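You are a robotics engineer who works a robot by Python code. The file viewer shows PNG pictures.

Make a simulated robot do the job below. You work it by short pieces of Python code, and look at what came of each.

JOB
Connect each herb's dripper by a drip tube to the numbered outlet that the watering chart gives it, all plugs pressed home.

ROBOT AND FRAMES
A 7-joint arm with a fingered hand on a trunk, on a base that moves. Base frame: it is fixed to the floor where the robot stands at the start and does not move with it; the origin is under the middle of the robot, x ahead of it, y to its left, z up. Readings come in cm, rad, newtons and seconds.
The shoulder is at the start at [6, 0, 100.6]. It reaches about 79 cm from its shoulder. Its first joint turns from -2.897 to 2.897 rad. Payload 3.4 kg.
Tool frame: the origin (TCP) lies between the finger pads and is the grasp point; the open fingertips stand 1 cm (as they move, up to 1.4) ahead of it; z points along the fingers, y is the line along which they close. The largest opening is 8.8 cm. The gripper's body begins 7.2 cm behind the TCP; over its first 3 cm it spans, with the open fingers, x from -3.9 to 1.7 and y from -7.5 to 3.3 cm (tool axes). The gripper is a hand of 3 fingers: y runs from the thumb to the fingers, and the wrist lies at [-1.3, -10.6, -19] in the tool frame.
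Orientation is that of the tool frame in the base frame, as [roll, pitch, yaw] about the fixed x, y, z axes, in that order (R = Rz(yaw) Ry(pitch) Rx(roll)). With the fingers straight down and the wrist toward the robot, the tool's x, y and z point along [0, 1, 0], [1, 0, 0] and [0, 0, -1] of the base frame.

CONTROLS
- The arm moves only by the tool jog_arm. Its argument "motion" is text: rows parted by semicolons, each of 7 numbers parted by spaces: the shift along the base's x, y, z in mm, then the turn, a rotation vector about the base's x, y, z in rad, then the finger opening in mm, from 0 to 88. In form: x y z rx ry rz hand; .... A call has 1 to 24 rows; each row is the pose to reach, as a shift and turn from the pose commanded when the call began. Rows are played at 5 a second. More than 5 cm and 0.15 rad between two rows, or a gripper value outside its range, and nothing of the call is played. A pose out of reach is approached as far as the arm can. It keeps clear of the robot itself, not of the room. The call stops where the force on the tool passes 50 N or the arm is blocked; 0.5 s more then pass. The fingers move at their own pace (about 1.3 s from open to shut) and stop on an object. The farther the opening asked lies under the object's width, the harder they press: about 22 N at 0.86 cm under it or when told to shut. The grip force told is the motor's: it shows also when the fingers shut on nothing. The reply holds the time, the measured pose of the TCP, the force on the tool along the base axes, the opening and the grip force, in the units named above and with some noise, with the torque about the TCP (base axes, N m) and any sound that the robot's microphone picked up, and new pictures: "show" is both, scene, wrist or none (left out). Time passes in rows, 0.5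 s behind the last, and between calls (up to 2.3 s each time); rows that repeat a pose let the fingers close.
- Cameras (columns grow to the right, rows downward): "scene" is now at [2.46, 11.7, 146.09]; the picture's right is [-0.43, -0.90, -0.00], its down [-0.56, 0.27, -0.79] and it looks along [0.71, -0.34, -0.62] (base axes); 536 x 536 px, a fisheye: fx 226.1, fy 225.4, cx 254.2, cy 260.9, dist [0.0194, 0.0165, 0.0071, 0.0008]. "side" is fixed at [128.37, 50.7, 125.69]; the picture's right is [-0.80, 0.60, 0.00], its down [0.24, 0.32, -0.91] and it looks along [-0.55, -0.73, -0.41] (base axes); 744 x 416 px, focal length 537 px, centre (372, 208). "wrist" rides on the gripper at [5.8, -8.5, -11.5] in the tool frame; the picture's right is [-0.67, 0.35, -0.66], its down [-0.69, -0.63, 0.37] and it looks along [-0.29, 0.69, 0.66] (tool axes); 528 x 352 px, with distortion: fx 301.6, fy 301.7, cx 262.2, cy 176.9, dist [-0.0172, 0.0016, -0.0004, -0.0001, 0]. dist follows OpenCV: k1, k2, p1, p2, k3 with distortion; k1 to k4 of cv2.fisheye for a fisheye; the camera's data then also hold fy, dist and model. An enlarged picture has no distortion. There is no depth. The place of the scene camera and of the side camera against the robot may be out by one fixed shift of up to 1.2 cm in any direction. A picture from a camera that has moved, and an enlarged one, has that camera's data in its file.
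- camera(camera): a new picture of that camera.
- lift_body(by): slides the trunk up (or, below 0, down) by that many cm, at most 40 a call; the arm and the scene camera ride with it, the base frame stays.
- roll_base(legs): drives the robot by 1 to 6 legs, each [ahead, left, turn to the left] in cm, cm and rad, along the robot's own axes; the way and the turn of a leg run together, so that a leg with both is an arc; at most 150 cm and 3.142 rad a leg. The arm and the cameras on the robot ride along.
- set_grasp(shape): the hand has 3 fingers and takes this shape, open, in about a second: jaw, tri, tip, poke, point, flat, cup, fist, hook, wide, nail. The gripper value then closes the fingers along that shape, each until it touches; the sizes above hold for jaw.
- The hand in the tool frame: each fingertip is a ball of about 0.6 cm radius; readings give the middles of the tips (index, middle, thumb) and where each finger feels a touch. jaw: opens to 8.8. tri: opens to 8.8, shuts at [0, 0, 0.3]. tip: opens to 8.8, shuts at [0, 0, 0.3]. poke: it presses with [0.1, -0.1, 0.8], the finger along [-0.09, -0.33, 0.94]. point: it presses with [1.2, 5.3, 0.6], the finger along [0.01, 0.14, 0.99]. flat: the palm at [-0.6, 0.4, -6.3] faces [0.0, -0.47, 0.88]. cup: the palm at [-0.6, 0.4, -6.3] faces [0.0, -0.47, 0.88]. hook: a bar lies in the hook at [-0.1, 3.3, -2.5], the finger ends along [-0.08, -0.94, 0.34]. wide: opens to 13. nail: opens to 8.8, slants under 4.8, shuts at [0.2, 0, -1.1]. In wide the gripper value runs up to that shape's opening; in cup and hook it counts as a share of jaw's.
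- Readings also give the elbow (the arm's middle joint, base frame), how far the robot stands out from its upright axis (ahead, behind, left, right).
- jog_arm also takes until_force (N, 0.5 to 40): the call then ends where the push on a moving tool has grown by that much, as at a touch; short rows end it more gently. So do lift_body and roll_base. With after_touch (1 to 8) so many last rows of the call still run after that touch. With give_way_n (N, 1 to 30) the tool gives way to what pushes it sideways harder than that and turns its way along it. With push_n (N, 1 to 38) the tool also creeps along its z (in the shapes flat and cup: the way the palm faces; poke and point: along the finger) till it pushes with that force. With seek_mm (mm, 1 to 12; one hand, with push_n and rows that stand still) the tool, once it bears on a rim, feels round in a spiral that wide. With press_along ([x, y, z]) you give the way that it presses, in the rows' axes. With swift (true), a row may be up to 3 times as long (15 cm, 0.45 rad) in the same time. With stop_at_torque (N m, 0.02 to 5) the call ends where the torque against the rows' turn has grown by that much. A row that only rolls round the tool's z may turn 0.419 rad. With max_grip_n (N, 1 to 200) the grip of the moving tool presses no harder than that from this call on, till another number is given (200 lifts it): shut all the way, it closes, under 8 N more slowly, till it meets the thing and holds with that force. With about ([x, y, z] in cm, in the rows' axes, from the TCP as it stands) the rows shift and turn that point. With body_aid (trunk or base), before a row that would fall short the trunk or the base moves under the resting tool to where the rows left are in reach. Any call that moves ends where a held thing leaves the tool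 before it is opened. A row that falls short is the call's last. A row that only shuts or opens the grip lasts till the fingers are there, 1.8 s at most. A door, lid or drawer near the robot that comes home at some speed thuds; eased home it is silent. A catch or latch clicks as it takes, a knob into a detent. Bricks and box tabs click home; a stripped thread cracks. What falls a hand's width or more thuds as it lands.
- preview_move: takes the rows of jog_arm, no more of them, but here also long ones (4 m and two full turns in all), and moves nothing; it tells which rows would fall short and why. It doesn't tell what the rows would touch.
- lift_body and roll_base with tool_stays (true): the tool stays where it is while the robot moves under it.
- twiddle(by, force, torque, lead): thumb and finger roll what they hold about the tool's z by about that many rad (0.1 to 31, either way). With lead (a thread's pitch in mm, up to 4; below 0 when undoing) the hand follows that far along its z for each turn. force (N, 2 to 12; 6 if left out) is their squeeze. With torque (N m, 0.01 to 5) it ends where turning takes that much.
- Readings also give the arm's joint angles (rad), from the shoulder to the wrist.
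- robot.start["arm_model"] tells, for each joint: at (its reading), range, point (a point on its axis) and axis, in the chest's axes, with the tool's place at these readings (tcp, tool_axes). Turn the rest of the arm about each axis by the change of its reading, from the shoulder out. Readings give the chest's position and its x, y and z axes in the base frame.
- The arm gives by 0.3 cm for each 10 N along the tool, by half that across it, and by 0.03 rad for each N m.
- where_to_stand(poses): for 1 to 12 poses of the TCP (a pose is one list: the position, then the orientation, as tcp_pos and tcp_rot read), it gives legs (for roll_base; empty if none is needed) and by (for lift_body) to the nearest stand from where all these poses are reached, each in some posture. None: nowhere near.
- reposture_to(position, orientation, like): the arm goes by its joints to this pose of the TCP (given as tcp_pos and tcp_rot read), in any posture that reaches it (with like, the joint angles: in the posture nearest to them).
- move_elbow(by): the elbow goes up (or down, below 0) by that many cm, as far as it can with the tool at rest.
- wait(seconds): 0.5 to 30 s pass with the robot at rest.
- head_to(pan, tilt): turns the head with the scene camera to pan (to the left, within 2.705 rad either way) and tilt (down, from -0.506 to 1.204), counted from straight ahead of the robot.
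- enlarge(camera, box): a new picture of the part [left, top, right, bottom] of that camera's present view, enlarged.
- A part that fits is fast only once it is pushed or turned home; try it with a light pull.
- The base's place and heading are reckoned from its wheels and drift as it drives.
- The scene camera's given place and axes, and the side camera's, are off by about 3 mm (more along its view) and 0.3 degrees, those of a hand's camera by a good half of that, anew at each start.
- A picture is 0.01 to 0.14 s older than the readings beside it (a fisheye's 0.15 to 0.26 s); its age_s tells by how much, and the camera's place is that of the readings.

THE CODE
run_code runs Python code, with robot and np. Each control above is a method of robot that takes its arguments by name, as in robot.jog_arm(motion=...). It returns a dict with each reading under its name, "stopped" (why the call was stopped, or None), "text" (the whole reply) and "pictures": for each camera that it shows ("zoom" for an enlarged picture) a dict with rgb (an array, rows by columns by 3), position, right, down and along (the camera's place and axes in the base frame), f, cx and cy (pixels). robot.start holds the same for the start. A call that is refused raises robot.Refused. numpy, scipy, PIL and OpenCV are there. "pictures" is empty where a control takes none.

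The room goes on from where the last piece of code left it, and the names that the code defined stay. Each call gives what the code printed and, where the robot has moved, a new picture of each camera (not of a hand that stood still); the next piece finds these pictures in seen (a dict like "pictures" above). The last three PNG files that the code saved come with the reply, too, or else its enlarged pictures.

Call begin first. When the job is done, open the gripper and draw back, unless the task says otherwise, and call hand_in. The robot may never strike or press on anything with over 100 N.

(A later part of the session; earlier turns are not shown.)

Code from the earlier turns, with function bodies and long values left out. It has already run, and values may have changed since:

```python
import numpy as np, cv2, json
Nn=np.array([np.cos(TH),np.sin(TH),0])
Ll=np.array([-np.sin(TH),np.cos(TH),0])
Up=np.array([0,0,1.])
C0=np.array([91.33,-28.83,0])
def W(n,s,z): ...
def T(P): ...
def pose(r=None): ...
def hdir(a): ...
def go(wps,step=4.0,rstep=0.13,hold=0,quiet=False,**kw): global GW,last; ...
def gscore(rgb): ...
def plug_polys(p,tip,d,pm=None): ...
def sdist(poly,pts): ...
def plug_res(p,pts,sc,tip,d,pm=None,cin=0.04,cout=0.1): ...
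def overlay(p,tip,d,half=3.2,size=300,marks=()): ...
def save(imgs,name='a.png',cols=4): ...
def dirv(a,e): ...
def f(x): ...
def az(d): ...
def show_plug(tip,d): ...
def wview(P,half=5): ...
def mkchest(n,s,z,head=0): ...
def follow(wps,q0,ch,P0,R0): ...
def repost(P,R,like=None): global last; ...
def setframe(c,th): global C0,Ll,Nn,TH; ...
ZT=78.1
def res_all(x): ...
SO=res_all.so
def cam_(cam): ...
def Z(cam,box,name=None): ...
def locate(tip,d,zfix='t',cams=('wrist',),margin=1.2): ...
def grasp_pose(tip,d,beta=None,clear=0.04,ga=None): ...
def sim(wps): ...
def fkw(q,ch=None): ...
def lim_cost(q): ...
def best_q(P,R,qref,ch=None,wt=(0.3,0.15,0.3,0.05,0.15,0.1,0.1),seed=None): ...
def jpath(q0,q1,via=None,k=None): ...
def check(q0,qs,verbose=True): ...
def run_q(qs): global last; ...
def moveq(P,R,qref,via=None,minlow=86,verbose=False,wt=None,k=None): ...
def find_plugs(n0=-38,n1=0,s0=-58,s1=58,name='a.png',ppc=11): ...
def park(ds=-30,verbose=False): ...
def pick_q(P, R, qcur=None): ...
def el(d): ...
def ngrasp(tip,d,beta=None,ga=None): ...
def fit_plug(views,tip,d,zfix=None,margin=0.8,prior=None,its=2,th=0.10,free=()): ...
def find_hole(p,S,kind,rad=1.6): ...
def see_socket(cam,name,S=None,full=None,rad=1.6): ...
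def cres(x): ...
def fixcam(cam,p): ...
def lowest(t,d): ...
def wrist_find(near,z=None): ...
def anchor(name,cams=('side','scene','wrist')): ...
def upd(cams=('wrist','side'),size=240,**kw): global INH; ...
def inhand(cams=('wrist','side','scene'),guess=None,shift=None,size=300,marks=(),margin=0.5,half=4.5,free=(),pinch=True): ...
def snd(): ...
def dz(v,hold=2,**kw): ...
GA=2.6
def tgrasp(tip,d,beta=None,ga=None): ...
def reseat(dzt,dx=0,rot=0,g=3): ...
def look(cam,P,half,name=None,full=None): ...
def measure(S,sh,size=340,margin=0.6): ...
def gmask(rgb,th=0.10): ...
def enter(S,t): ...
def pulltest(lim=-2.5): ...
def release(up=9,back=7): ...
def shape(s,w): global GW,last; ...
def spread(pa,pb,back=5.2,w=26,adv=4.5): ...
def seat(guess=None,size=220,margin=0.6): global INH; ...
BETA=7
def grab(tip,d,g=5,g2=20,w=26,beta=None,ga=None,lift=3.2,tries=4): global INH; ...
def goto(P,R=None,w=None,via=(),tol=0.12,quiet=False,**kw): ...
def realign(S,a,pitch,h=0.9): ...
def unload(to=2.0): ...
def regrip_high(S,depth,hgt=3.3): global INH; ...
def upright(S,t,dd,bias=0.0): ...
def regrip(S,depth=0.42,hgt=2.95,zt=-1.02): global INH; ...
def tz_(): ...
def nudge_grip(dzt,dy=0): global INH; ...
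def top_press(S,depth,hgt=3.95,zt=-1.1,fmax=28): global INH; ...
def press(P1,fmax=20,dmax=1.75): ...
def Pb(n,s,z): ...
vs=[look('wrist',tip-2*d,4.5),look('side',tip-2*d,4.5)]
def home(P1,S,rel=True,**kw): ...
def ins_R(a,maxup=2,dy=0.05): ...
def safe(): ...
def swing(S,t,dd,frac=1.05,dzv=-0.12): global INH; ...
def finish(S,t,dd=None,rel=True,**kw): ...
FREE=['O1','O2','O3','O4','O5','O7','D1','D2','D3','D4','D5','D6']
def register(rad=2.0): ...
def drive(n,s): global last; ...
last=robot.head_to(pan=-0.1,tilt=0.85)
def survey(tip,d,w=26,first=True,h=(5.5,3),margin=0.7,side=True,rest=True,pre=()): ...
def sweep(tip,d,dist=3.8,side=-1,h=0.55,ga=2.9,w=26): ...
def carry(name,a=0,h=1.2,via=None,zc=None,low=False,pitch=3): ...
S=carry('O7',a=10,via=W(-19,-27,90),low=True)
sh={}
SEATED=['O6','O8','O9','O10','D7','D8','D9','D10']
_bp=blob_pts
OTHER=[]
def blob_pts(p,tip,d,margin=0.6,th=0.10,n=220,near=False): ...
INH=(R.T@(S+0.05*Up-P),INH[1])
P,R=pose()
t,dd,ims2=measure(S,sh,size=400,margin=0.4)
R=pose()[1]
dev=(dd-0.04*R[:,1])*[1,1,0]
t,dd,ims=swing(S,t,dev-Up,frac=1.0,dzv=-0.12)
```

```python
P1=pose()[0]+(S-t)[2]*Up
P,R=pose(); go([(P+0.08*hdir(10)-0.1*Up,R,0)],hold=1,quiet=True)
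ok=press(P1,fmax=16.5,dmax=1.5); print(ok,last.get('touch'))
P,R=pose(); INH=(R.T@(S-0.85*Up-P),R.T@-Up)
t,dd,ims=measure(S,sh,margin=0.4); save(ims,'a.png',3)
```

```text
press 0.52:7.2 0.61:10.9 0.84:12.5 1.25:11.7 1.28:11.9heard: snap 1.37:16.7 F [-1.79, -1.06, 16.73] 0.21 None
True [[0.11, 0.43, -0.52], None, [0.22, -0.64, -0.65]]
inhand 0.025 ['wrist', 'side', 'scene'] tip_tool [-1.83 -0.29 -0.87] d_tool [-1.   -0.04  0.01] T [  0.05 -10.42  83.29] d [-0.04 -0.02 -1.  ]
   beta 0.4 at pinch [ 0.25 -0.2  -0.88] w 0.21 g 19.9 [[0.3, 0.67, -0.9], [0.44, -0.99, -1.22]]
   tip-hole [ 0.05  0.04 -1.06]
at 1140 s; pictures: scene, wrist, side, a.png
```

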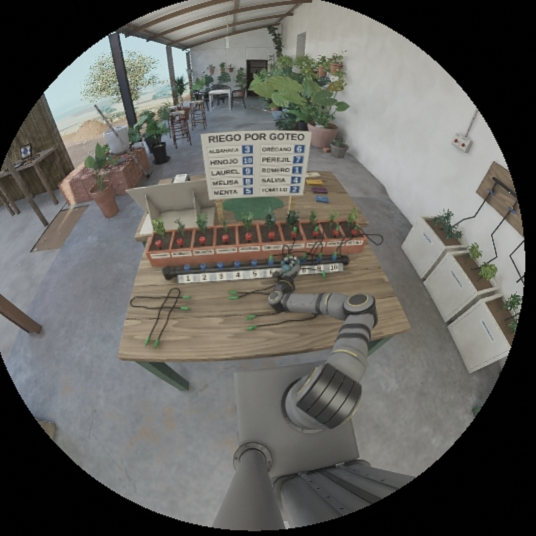

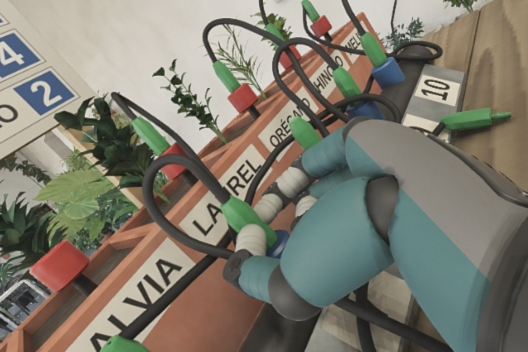

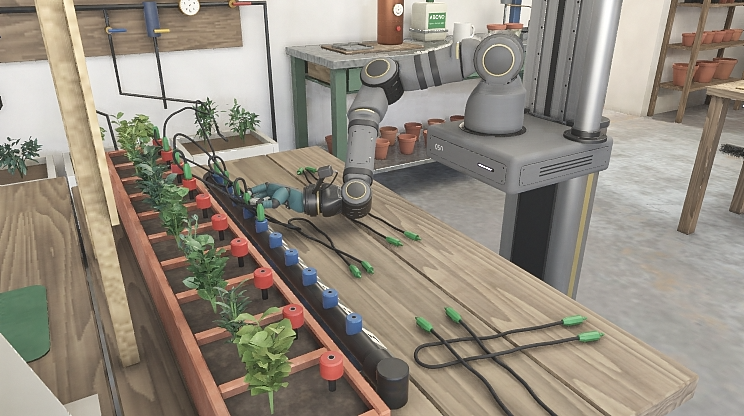

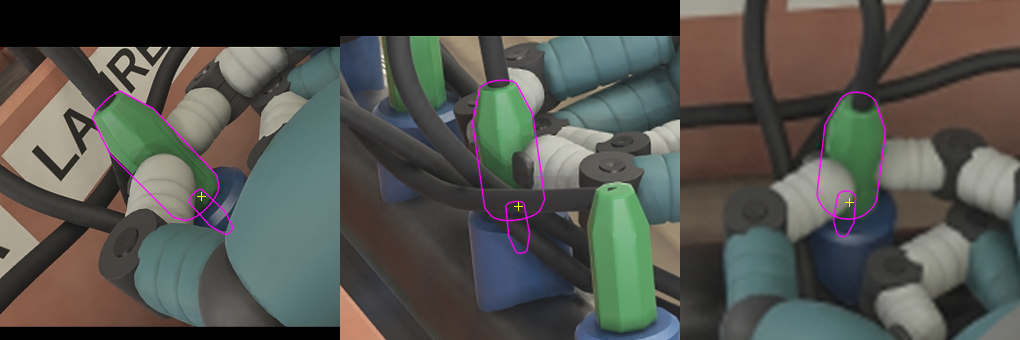

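```python
unload(); release(up=9,back=9)
SEATED.append('O7'); FREE.remove('O7') if 'O7' in FREE else None
go([(W(-18,-10,101),None,26)],until_force=5); park()
PL=find_plugs(s0=-60,s1=60,ppc=12,name='a.png')
```

```text
unloaded [-2.04, -0.17, -0.17]
t 1149.4 stop None T [ -7.91 -11.75  94.14] F [0.2, -0.6, 0.1] w 2.68 g 0.2 q [ 1.12  1.46  0.99  2.22 -0.24 -1.6   0.45]
t 1153.5 stop None T [-15.07 -10.54  99.21] F [0.5, 0.0, 0.0] w 2.68 g 0.1 q [ 1.28  1.33  1.07  2.56 -0.19 -1.74  0.4 ] out of reach, approached as far as the arm can: row 3 (row 3: joint 4 at its end (1 is at the shoulder); short by 0.3 cm and 0.0 rad)
t 1159.2 stop None T [-32.11 -35.49 100.89] F [-0.5, -0.1, -0.9] w 2.68 g 0.2 q [ 1.71  0.39  1.29  2.09  1.81 -1.22 -1.85]
0:(-7.6,-25.7,173,A5.8) 1:(-10.1,15.3,83,A5.0) 2:(-11.7,29.2,-96,A5.2) 3:(-12.7,15.1,86,A5.0) 4:(-17.0,29.6,-100,A5.1) 5:(-22.7,9.2,106,A4.8) 6:(-26.2,-37.2,168,A10.2) 7:(-27.0,9.1,105,A4.7) 8:(-32.3,46.2,164,A4.7) 9:(-33.4,42.4,165,A4.7)
at 1159 s; pictures: scene, wrist, side, a.png
```

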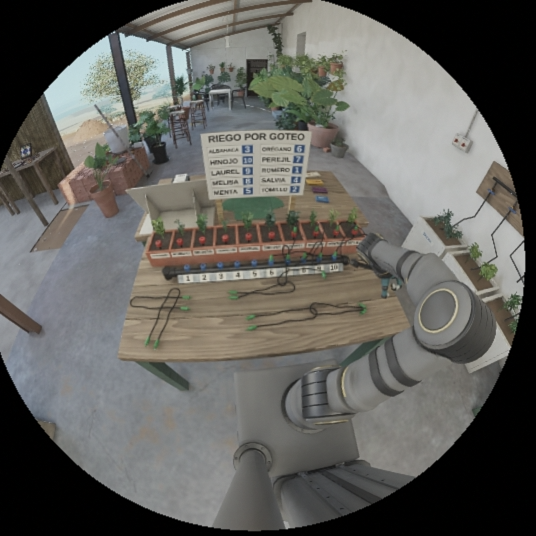

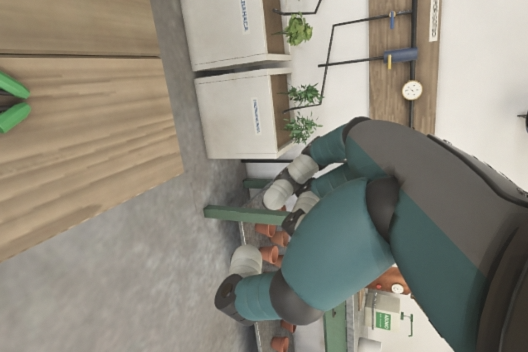

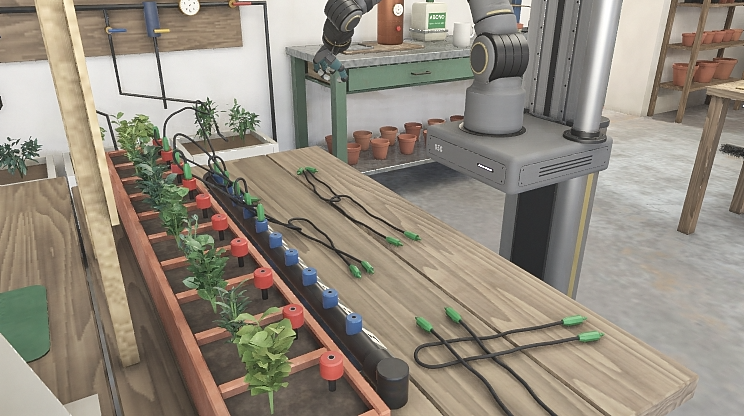

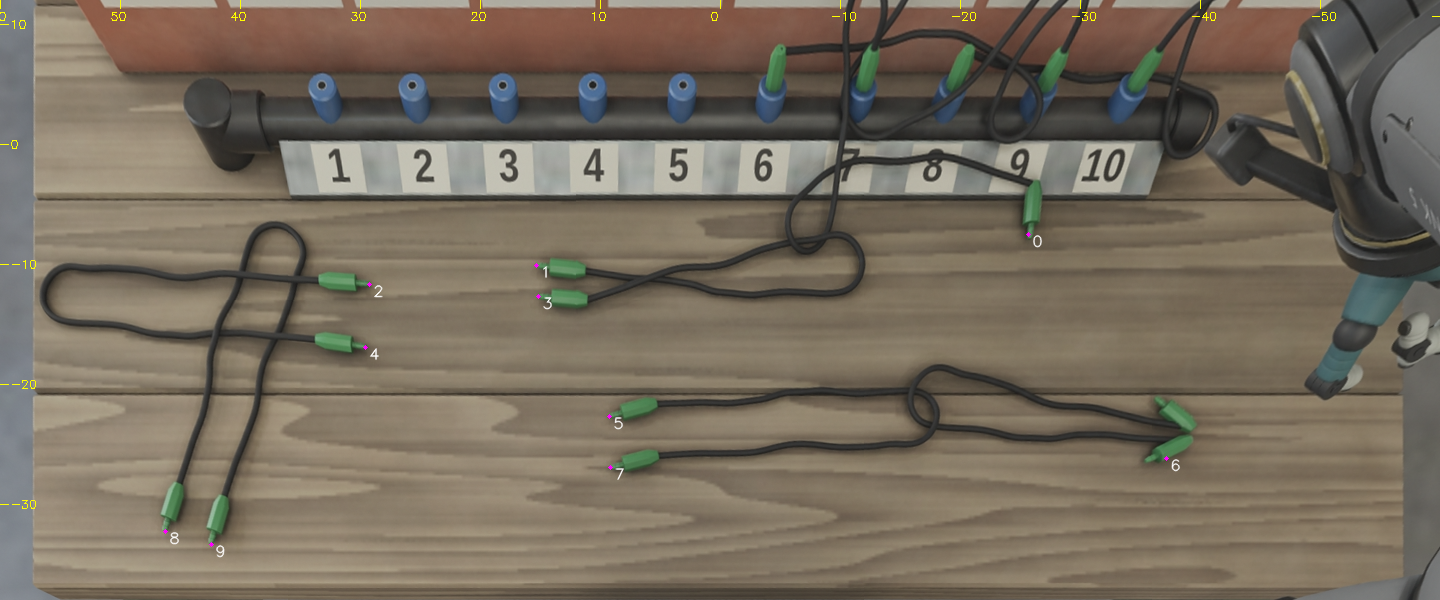

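```python
a=look('scene',W(-6,-9,79),9)['rgb']; b=look('side',W(-6,-9,80),7)['rgb']; c=look('scene',W(-5,-25,79),6)['rgb']; d=look('side',W(-5,-25,79),5)['rgb']
save([a,b,c,d],'a.png',2)
```

```text
at 1159 s; pictures: a.png
```

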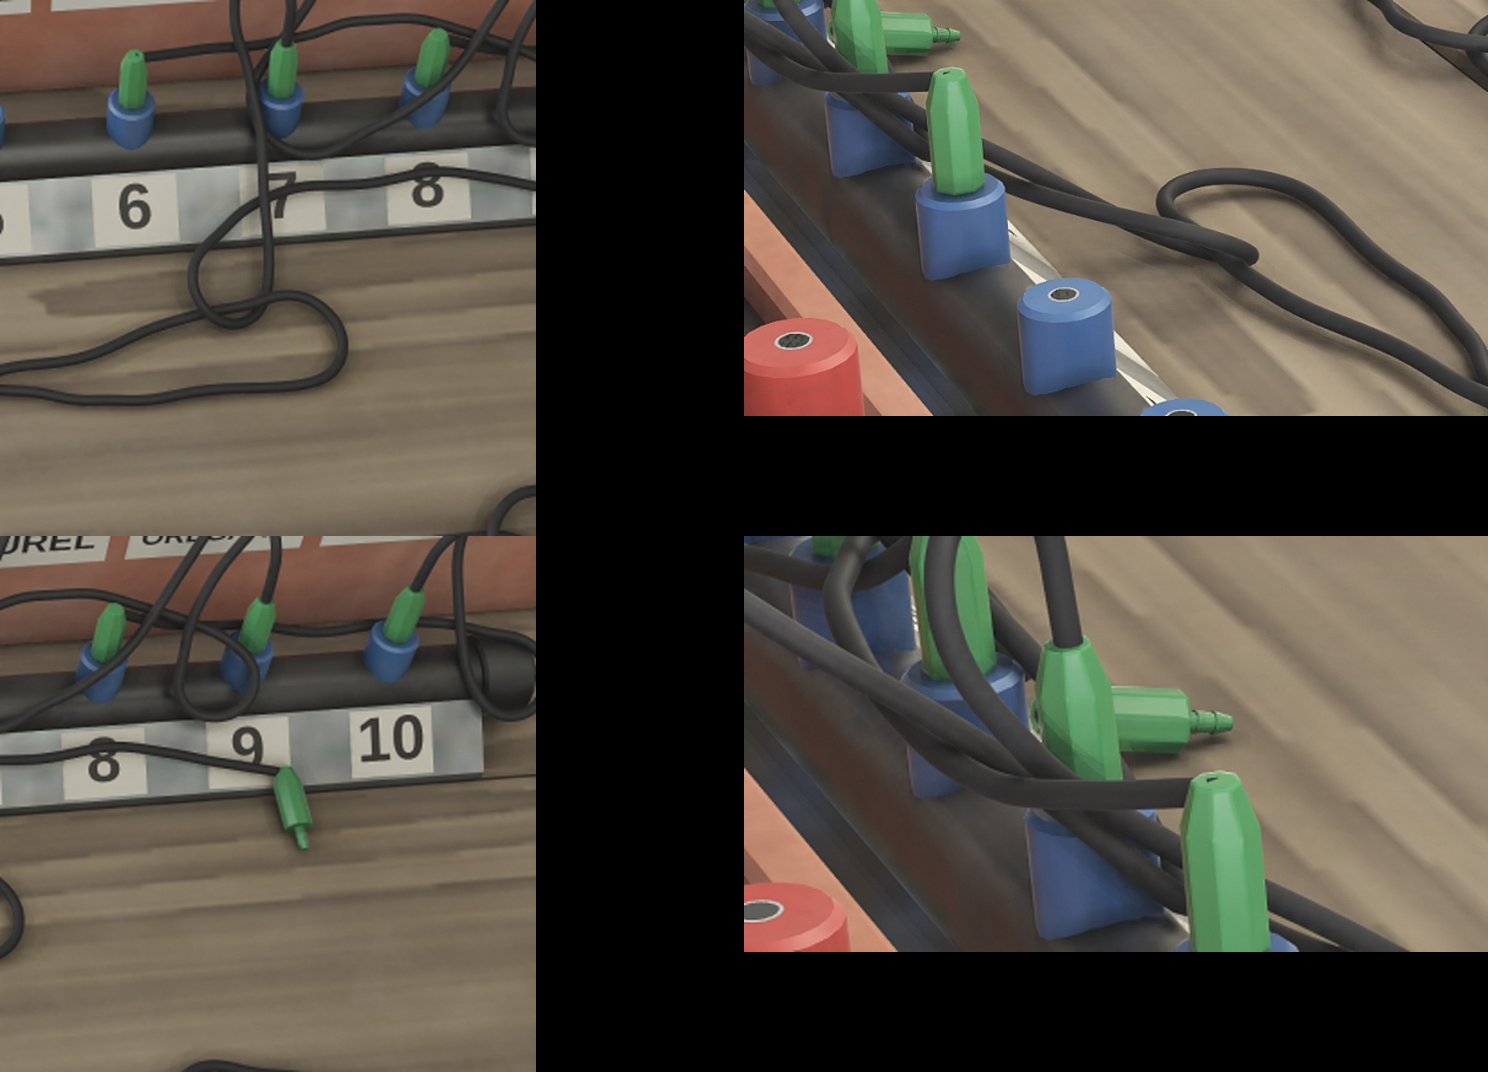

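```python
print(GA,BETA)
tip,d=PL[0]
BETA0=BETA; BETA=-8
try:
    tip,d,ims=survey(tip,d,first=True,w=24,margin=0.6)
finally: BETA=BETA0
save(ims+[look('scene',tip+5*Up,14)['rgb']],'a.png',5)
```

```text
2.6 7
t 1162.2 stop None T [ -4.98 -26.42  89.58] F [-0.5, 0.8, -0.1] w 2.68 g 0.0 q [ 0.74  1.11  0.91  1.28  1.59 -1.36 -0.95]
fit 0.016 low 0.07 tip [ -7.57 -25.94  78.48] az -179.0 el -15.2
at 1165 s; pictures: scene, wrist, side
```

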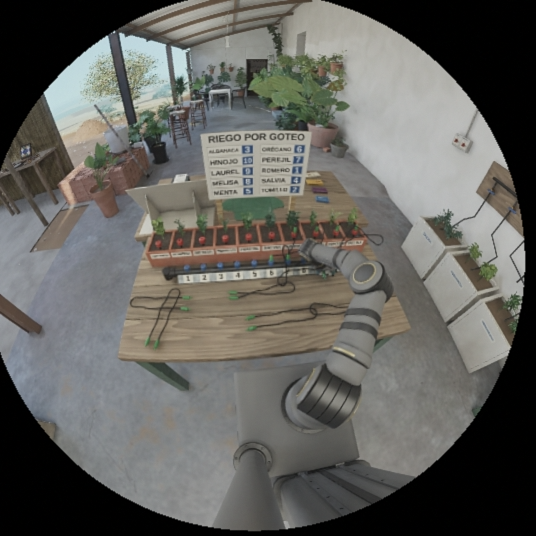

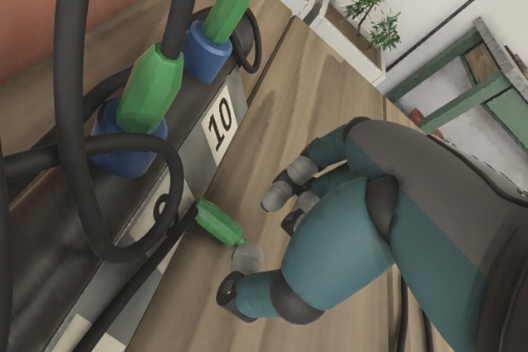

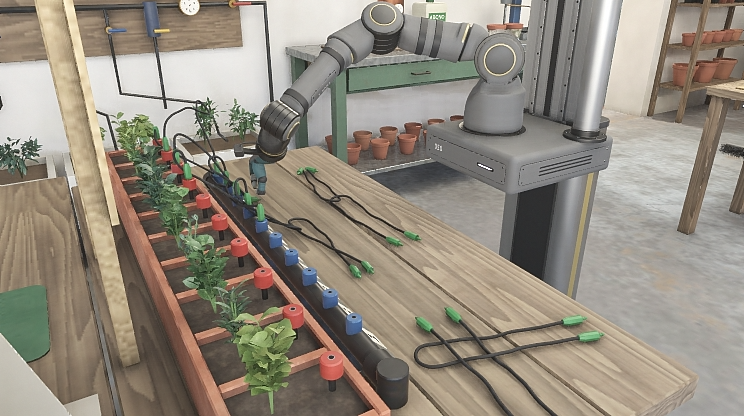

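```python
ims0=ims
ims=grab(tip,d,w=24,beta=6,ga=2.45,lift=3.2)
save(ims0+ims,'a.png',4); print(INH)
```

```text
down False [ 0.01 -0.08  0.01] [0.2, 0.5, -0.3] None
seat z -1.14 tipx -2.20 beta 4.8 fit 0.028 w 0.72 g 3.0 touch z [-1.07, None, -1.1]
seat z -1.12 tipx -2.28 beta 0.2 fit 0.029 w 0.52 g 19.9 touch z [-1.02, None, -1.18]
(array([-2.28, -0.24, -1.11]), array([-1.,  0.,  0.]))
at 1174 s; pictures: scene, wrist, side, a.png
```

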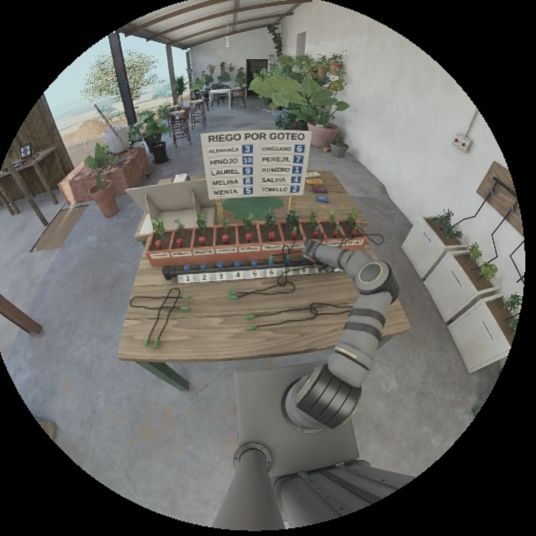

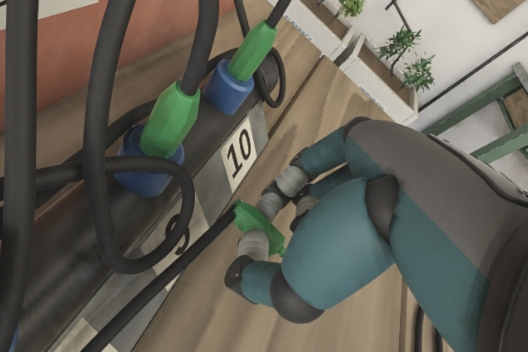

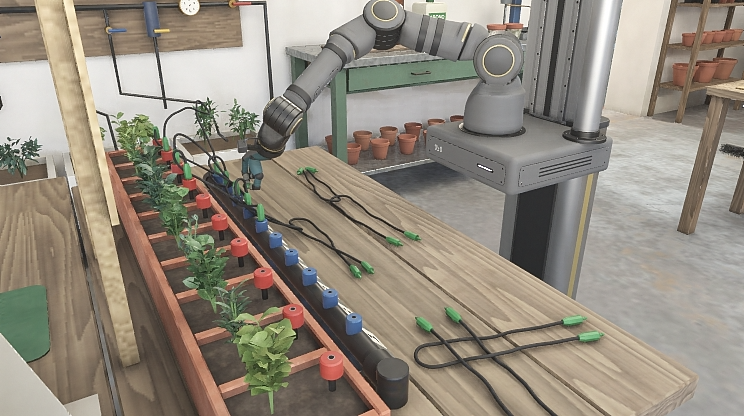

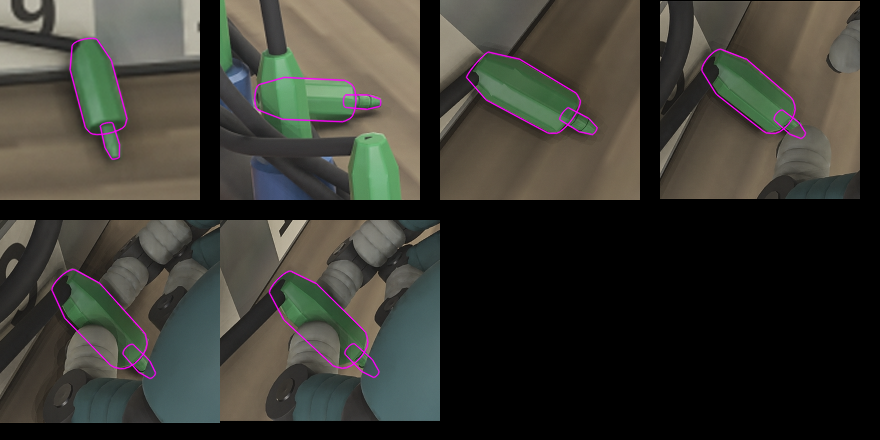

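```python
P,R=pose()
go([(P-4*Nn+1.5*Up+2*Ll,R,0),(P-6*Nn+6*Up+6*Ll,R,0)],step=1.5,until_force=5); safe()
S=carry('D5',a=5,via=W(-10,-12,93),pitch=4)
sh={}
t,dd,ims=measure(S,sh); save(ims+[look('scene',S-6*Up-6*Nn,18)['rgb']],'a.png',4)
```

```text
t 1179.3 stop None T [-11.38 -20.06  87.1 ] F [-0.3, 0.3, -0.4] w 0.53 g 20.0 q [ 0.88  0.96  0.96  1.81  1.49 -1.25 -0.67] touch: [[0.35, 0.39, -0.99], -, [0.29, -0.79, -1.19]]
t 1186.8 stop None T [10.97  4.93 93.97] F [0.3, -0.5, -0.5] w 0.5 g 20.5 q [ 0.01  1.46  0.76  1.02  0.5  -1.35  0.52] touch: [[0.29, 0.34, -1.11], -, [0.15, -0.79, -1.19]]
inhand 0.032 ['wrist', 'side', 'scene'] tip_tool [-2.01 -0.01 -1.37] d_tool [-1.    0.03 -0.01] T [ 9.47  4.7  92.07] d [-0.08 -0.09 -0.99]
   beta -0.7 at pinch [ 0.25 -0.08 -1.34] w 0.5 g 20.5 [[0.32, 0.7, -1.09], [0.23, -1.23, -1.16]]
   tip-hole [ 0.04 -0.18  1.44]
at 1187 s; pictures: scene, wrist, side
```

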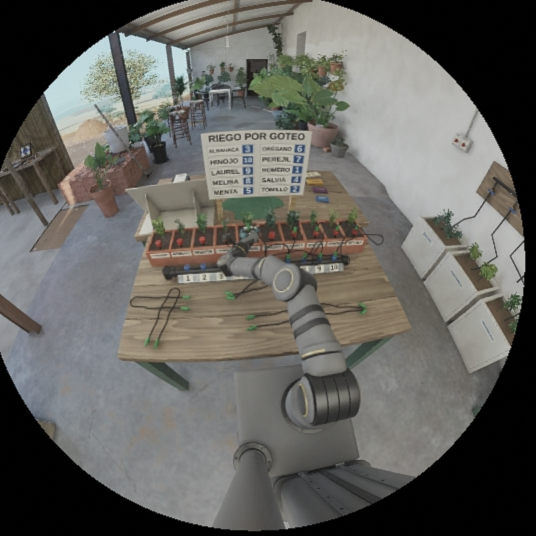

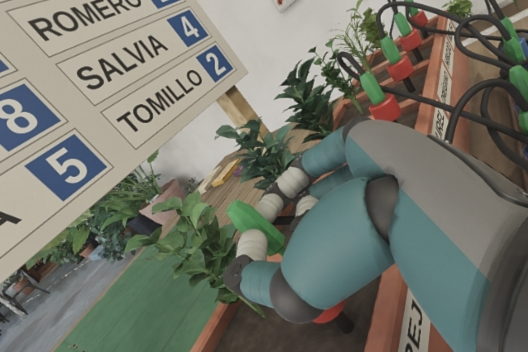

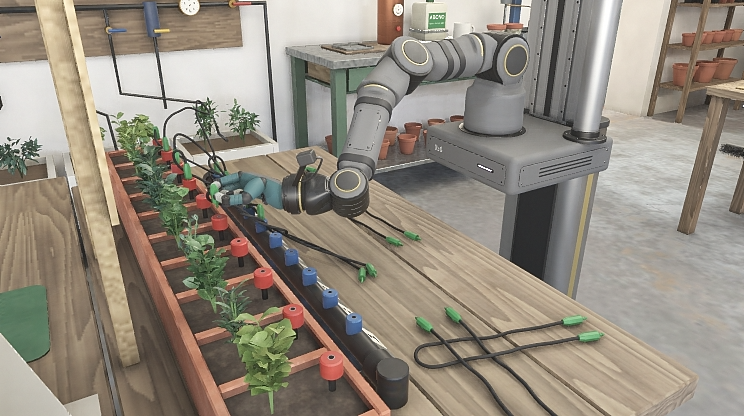

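```python
save(ims,'a.png',3); save([look('scene',S-6*Up-6*Nn,18)['rgb'],look('side',S-4*Up-6*Nn,12)['rgb']],'b.png',2)
```

```text
at 1187 s; pictures: a.png, b.png
```

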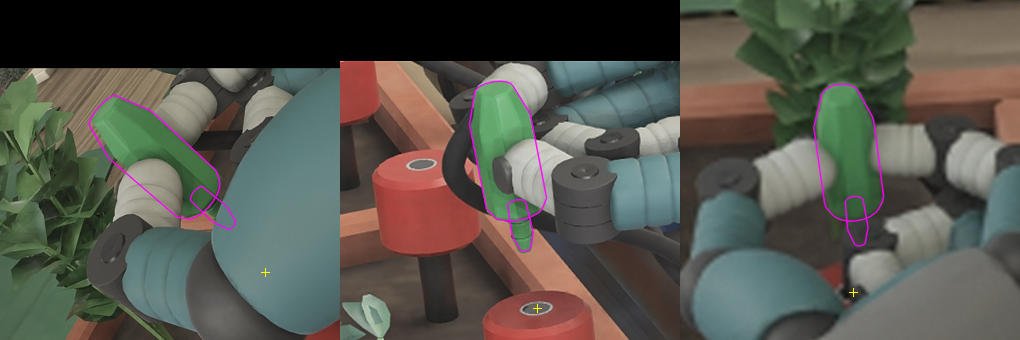

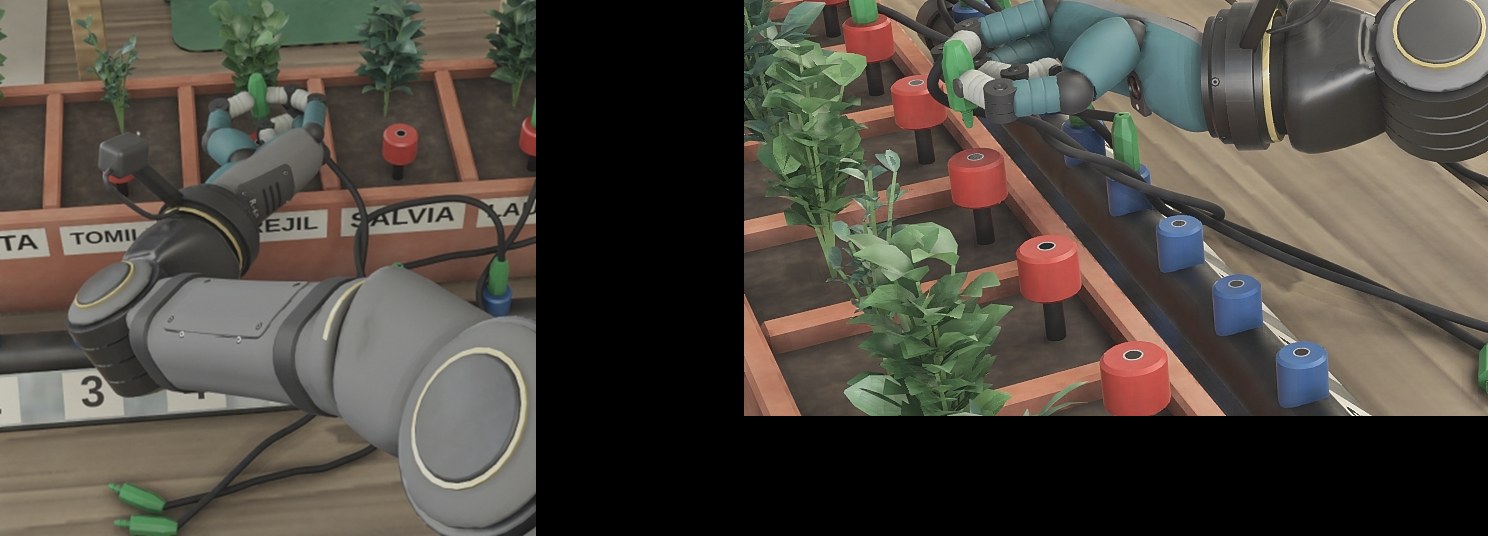

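```python
im=finish(S,t,dd,up=8,back=12)
SEATED.append('D5'); FREE.remove('D5')
go([(W(-15,2,102),None,26)],until_force=5); park()
PL=find_plugs(s0=-45,s1=45,ppc=14,name='a.png'); save([im,look('scene',W(0,-3,85),13)['rgb']],'b.png',2)
```

```text
entered depth 0.28 xy [ 0.12 -0.11] [0.2, -0.2, 1.1] 0.46 [[0.29, 0.49, -1.0], None, [0.18, -0.82, -1.21]] stopped in row 9: the force on the tool 
swing [-0.19 -0.1  -0.08] [-1.1, 3.5, 1.5] None 0.45
inhand 0.030 ['wrist', 'side', 'scene'] tip_tool [-1.92 -0.21 -1.31] d_tool [-1.   -0.01 -0.02] T [ 9.44  4.9  90.41] d [-0.09 -0.05 -0.99]
   beta -1.4 at pinch [ 0.25 -0.19 -1.25] w 0.29 g 19.9 [[0.27, 0.6, -1.02], [0.22, -1.23, -1.03]]
   tip-hole [ 0.01  0.02 -0.22]
press 0.41:4.4 0.40:8.2 0.64:10.5 0.92:9.1heard: snap 1.11:11.1 1.14:14.5 F [-0.79, -1.03, 14.53] 0.27 None
pull 91.40:8.0 91.43:0.7 91.59:-2.6
t 1208.0 stop None T [-1.07  3.83 99.36] F [1.0, -0.6, 0.2] w 2.67 g 0.0 q [ 0.27  1.09  0.86  1.82  0.58 -1.68  0.67]
t 1214.2 stop None T [-15.08   1.85 102.06] F [-0.3, 0.3, 1.1] w 2.67 g 0.1 q [ 0.31  0.74  0.92  2.4   0.87 -1.87  0.97]
t 1220.9 stop None T [-31.92 -35.47 101.15] F [0.6, -0.5, 0.1] w 2.67 g 0.1 q [ 1.7   0.39  1.28  2.09  1.82 -1.22 -1.86]
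0:(-9.9,16.0,31,A10.0) 1:(-11.7,29.2,-96,A5.1) 2:(-17.0,29.5,-100,A5.1) 3:(-22.7,9.3,106,A4.8) 4:(-26.3,-37.2,167,A10.2) 5:(-27.0,9.2,105,A4.7) 6:(-33.4,42.4,165,A4.7)
at 1221 s; pictures: scene, wrist, side, c.png, a.png, b.png
```

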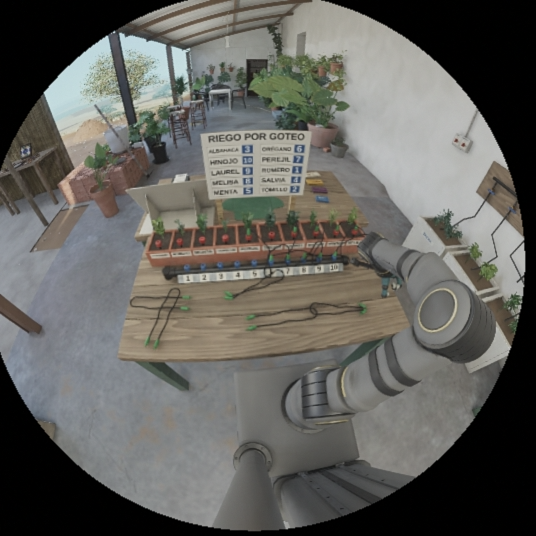

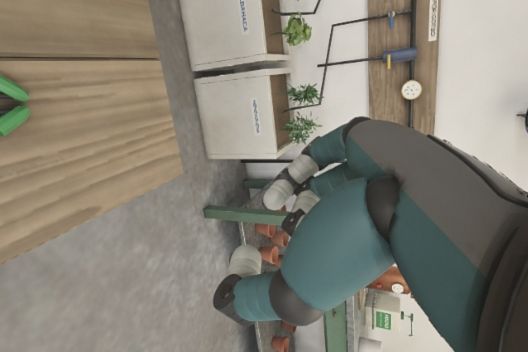

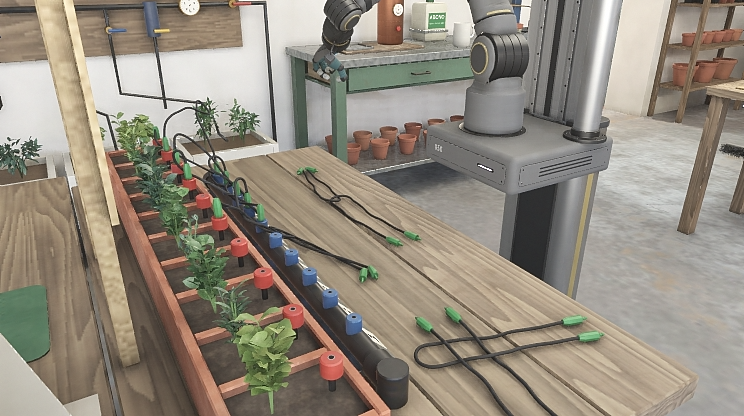

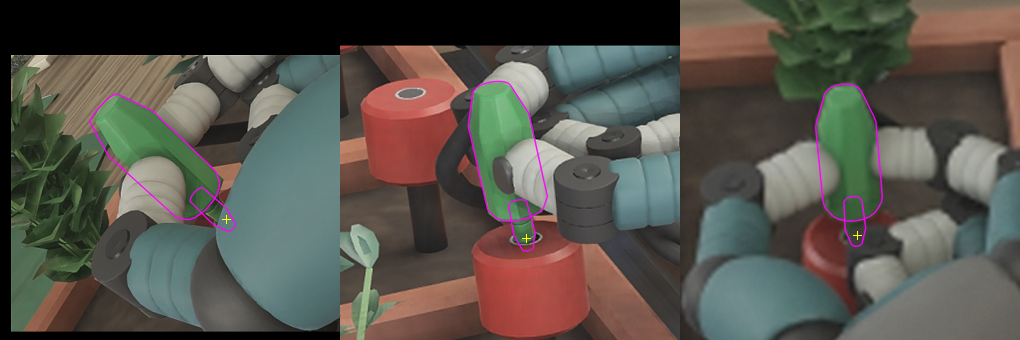

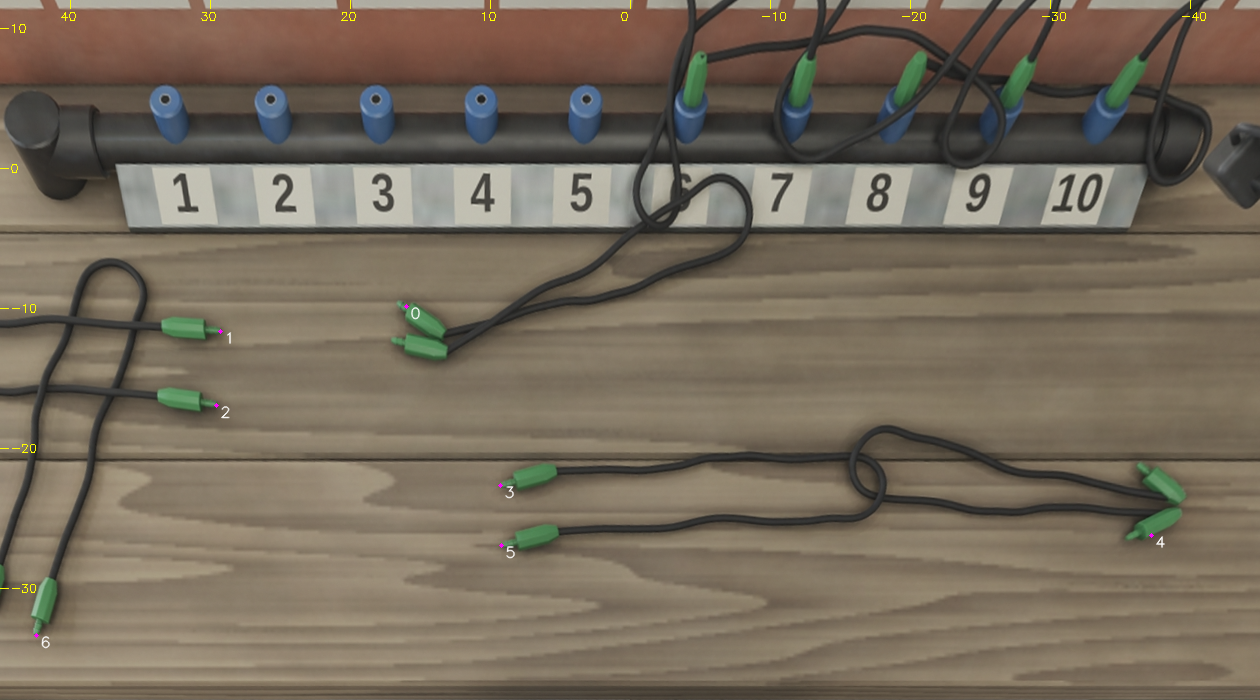

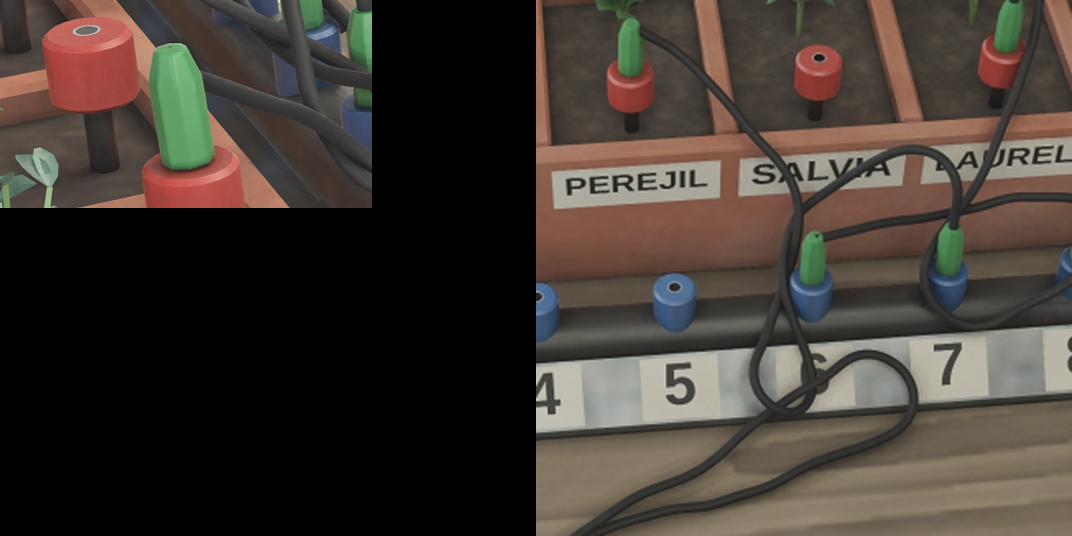

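```python
tA,dA=W(-9.4,16.6,ZT+0.7),hdir(53); tB,dB=W(-12.3,17.0,ZT+0.7),hdir(80)
OTHER[:]=[(tA,dA)]
tB,dB,ims=survey(tB,dB,first=True,w=14,margin=0.5)
vs=survey.vs
OTHER[:]=[(tB,dB)]
tA,dA,e=fit_plug(vs,tA,dA,margin=0.5,free=('side','scene'),its=3); show_plug(tA,dA)
ims+= [overlay(v,tA,dA,size=200) for v in fit_plug.views]
OTHER[:]=[]
save(ims,'a.png',4)
```

```text
t 1229.4 stop None T [-13.07  14.94  89.75] F [0.7, -0.7, -0.5] w 2.67 g 0.1 q [-0.11  1.29  0.62  0.62 -0.14  1.8  -2.54]
Traceback (most recent call last):
  File "code119", line 3, in <module>
    tB,dB,ims=survey(tB,dB,first=True,w=14,margin=0.5)
              ~~~~~~^^^^^^^^^^^^^^^^^^^^^^^^^^^^^^^^^^
  File "code99", line 9, in survey
    go([(P+h[1]*Up-0.5*R[:,1]-1.5*R[:,0],R,w)],hold=2,quiet=True); safe(); vs.append(look('wrist',c,4.5))
                                                                   ~~~~^^
  File "code86", line 3, in safe
    if 'out of reach' in last['text']: raise RuntimeError('fell short: '+[l for l in last['text'].split('\n') if 'out of reach' in l][0])
                                       ^^^^^^^^^^^^^^^^^^^^^^^^^^^^^^^^^^^^^^^^^^^^^^^^^^^^^^^^^^^^^^^^^^^^^^^^^^^^^^^^^^^^^^^^^^^^^^^^^^
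RuntimeError: fell short: out of reach, approached as far as the arm can: row 2 (row 2: the arm is stretched; short by 1.1 cm and 0.0 rad)
at 1232 s; pictures: scene, wrist, side, 1828_zoom.png, 1831_zoom.png, 1839_zoom.png
```

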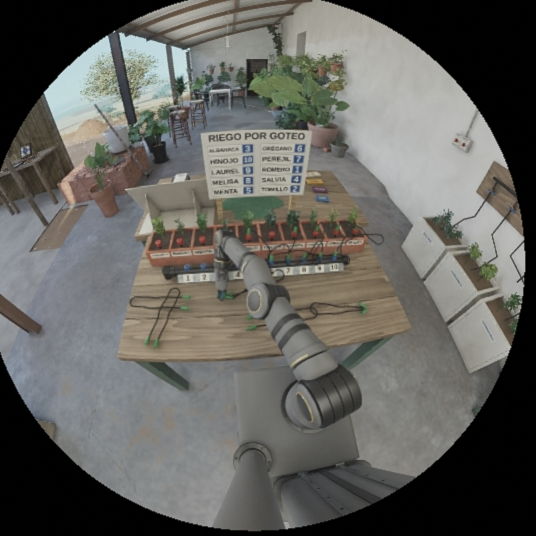

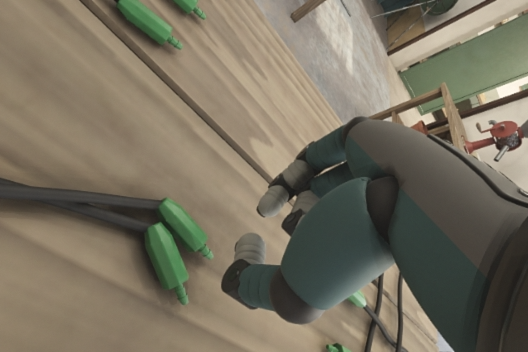

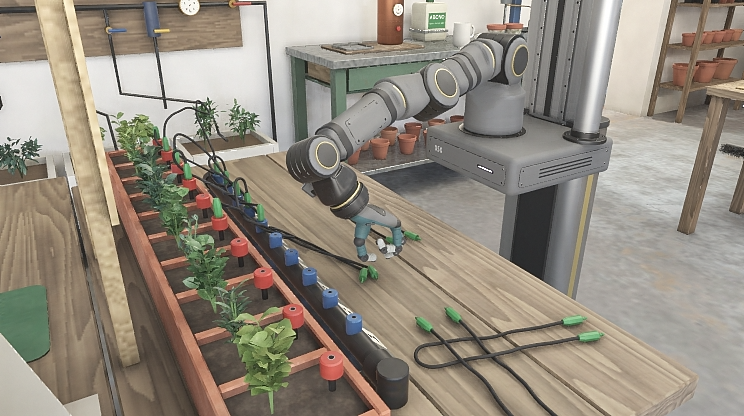

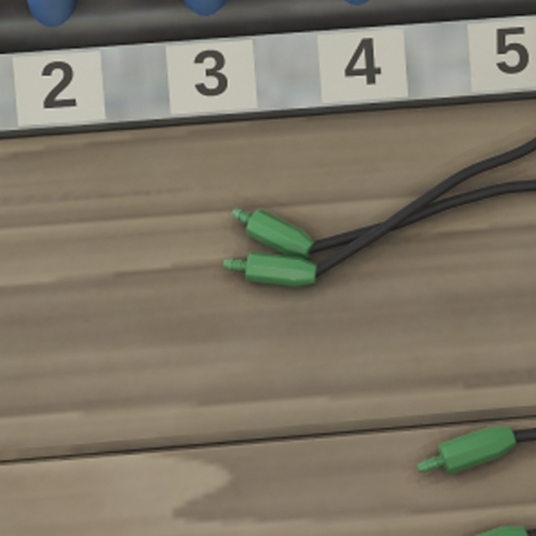

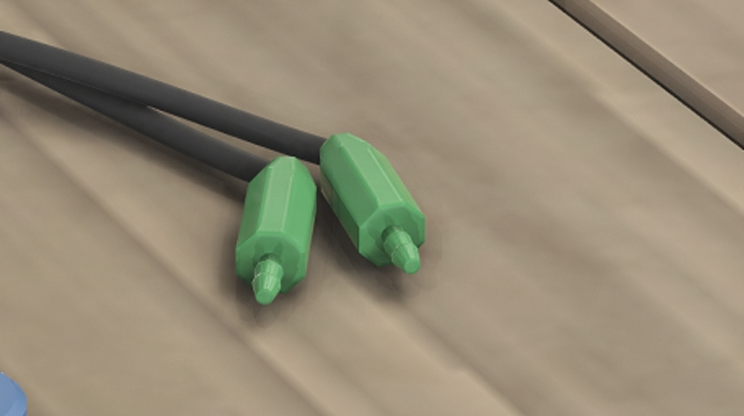

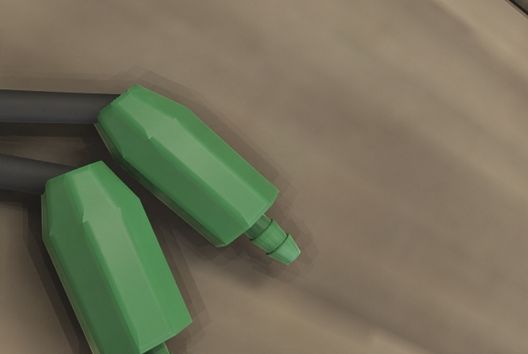

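```python
print(FREE)
P,R=pose(); go([(P+10*Up-5*Nn,R,26)],quiet=True); park()
print(last['text'])
```

```text
['O1', 'O2', 'O3', 'O4', 'O5', 'D1', 'D2', 'D3', 'D4', 'D6']
t 1241.8 stop None T [-31.96 -35.52 101.13] F [-0.4, -0.2, 0.7] w 2.6 g 0.2 q [ 1.72  0.38  1.29  2.09  1.82 -1.21 -1.87]
time_s: 1241.8
tcp_pos: [56.03, -61.6, 101.13]
tcp_rot: [-3.14, 0.519, 0.246]
wrist_force: [-0.4, -0.2, 0.7]
moment: [-0.05, -0.01, 0.01]
width: 2.6
grip_force: 0.2
shape: nail
fingertips: [[0.11, 1.89, -1.06], [-0.8, -0.31, -3.94], [0.07, -1.86, -1.11]]
joint angles: [1.716, 0.382, 1.29, 2.086, 1.822, -1.208, -1.868]
elbow: [35.34, -39.81, 132.66]
trunk travel left (down, up): [-56.2, 2.8]
robot x, y, heading: [29.13, -28.51, -0.108]
stands out: [39.9, 25.3, 27.7, 35.0]
chest position: [28.86, -28.27, 108.87]
chest axes: [[0.9945, -0.1046, 0.0005], [0.1046, 0.9945, -0.0001], [-0.0005, 0.0001, 1.0]]
head pan, tilt: [-0.099, 0.848]
at 1242 s; pictures: scene, wrist, side
```

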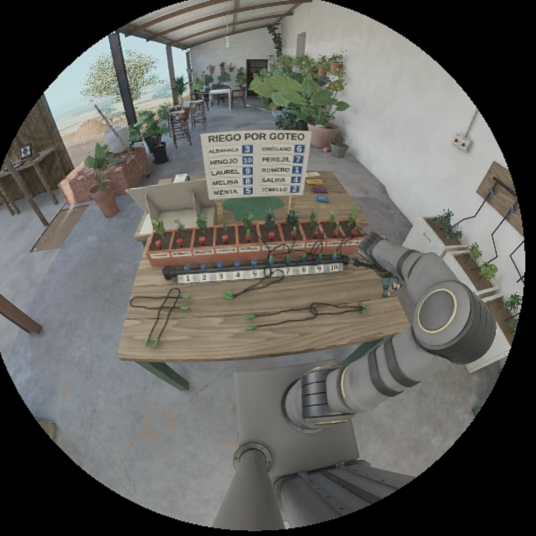

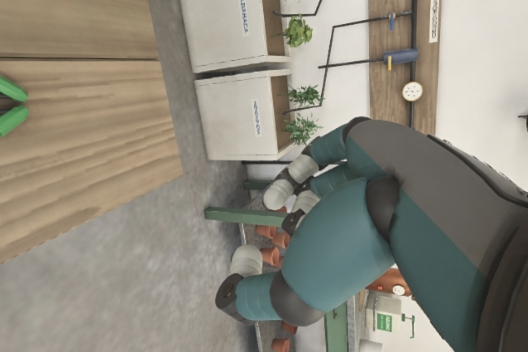

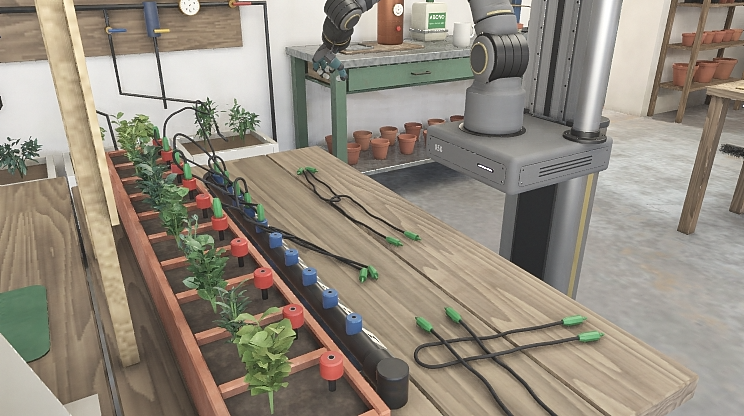

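```python
drive(-61,10); register()
tA,dA=W(-9.4,16.6,ZT+0.7),hdir(53); tB,dB=W(-12.3,17.0,ZT+0.7),hdir(80)
OTHER[:]=[(tA,dA)]
tB,dB,ims=survey(tB,dB,first=True,w=14,margin=0.5)
vs=survey.vs
OTHER[:]=[(tB,dB)]
tA,dA,e=fit_plug(vs,tA,dA,margin=0.5,free=('side','scene'),its=3); show_plug(tA,dA)
ims+= [overlay(v,tA,dA,size=200) for v in fit_plug.views]
OTHER[:]=[]
save(ims,'a.png',4)
```

```text
drive None [-61.57  10.64] [39.9, 26.3, 27.0, 35.0]
register ['O1', 'O2', 'O3', 'O4', 'O5', 'D1', 'D2', 'D3', 'D4', 'D6'] shift [0.07 0.43] turn 0.0012 rms 0.010
t 1249.1 stop None T [-12.89  14.9   89.66] F [-0.3, -1.1, 0.3] w 2.6 g 0.0 q [ 0.48  1.29  1.12  1.07  2.5  -1.8   0.59]
fit 0.018 low 0.06 tip [-12.23  16.91  78.81] az 77.3 el -0.3
tip [-9.65 16.49 78.68] az 54.5 el -0.6
at 1251 s; pictures: scene, wrist, side, a.png
```

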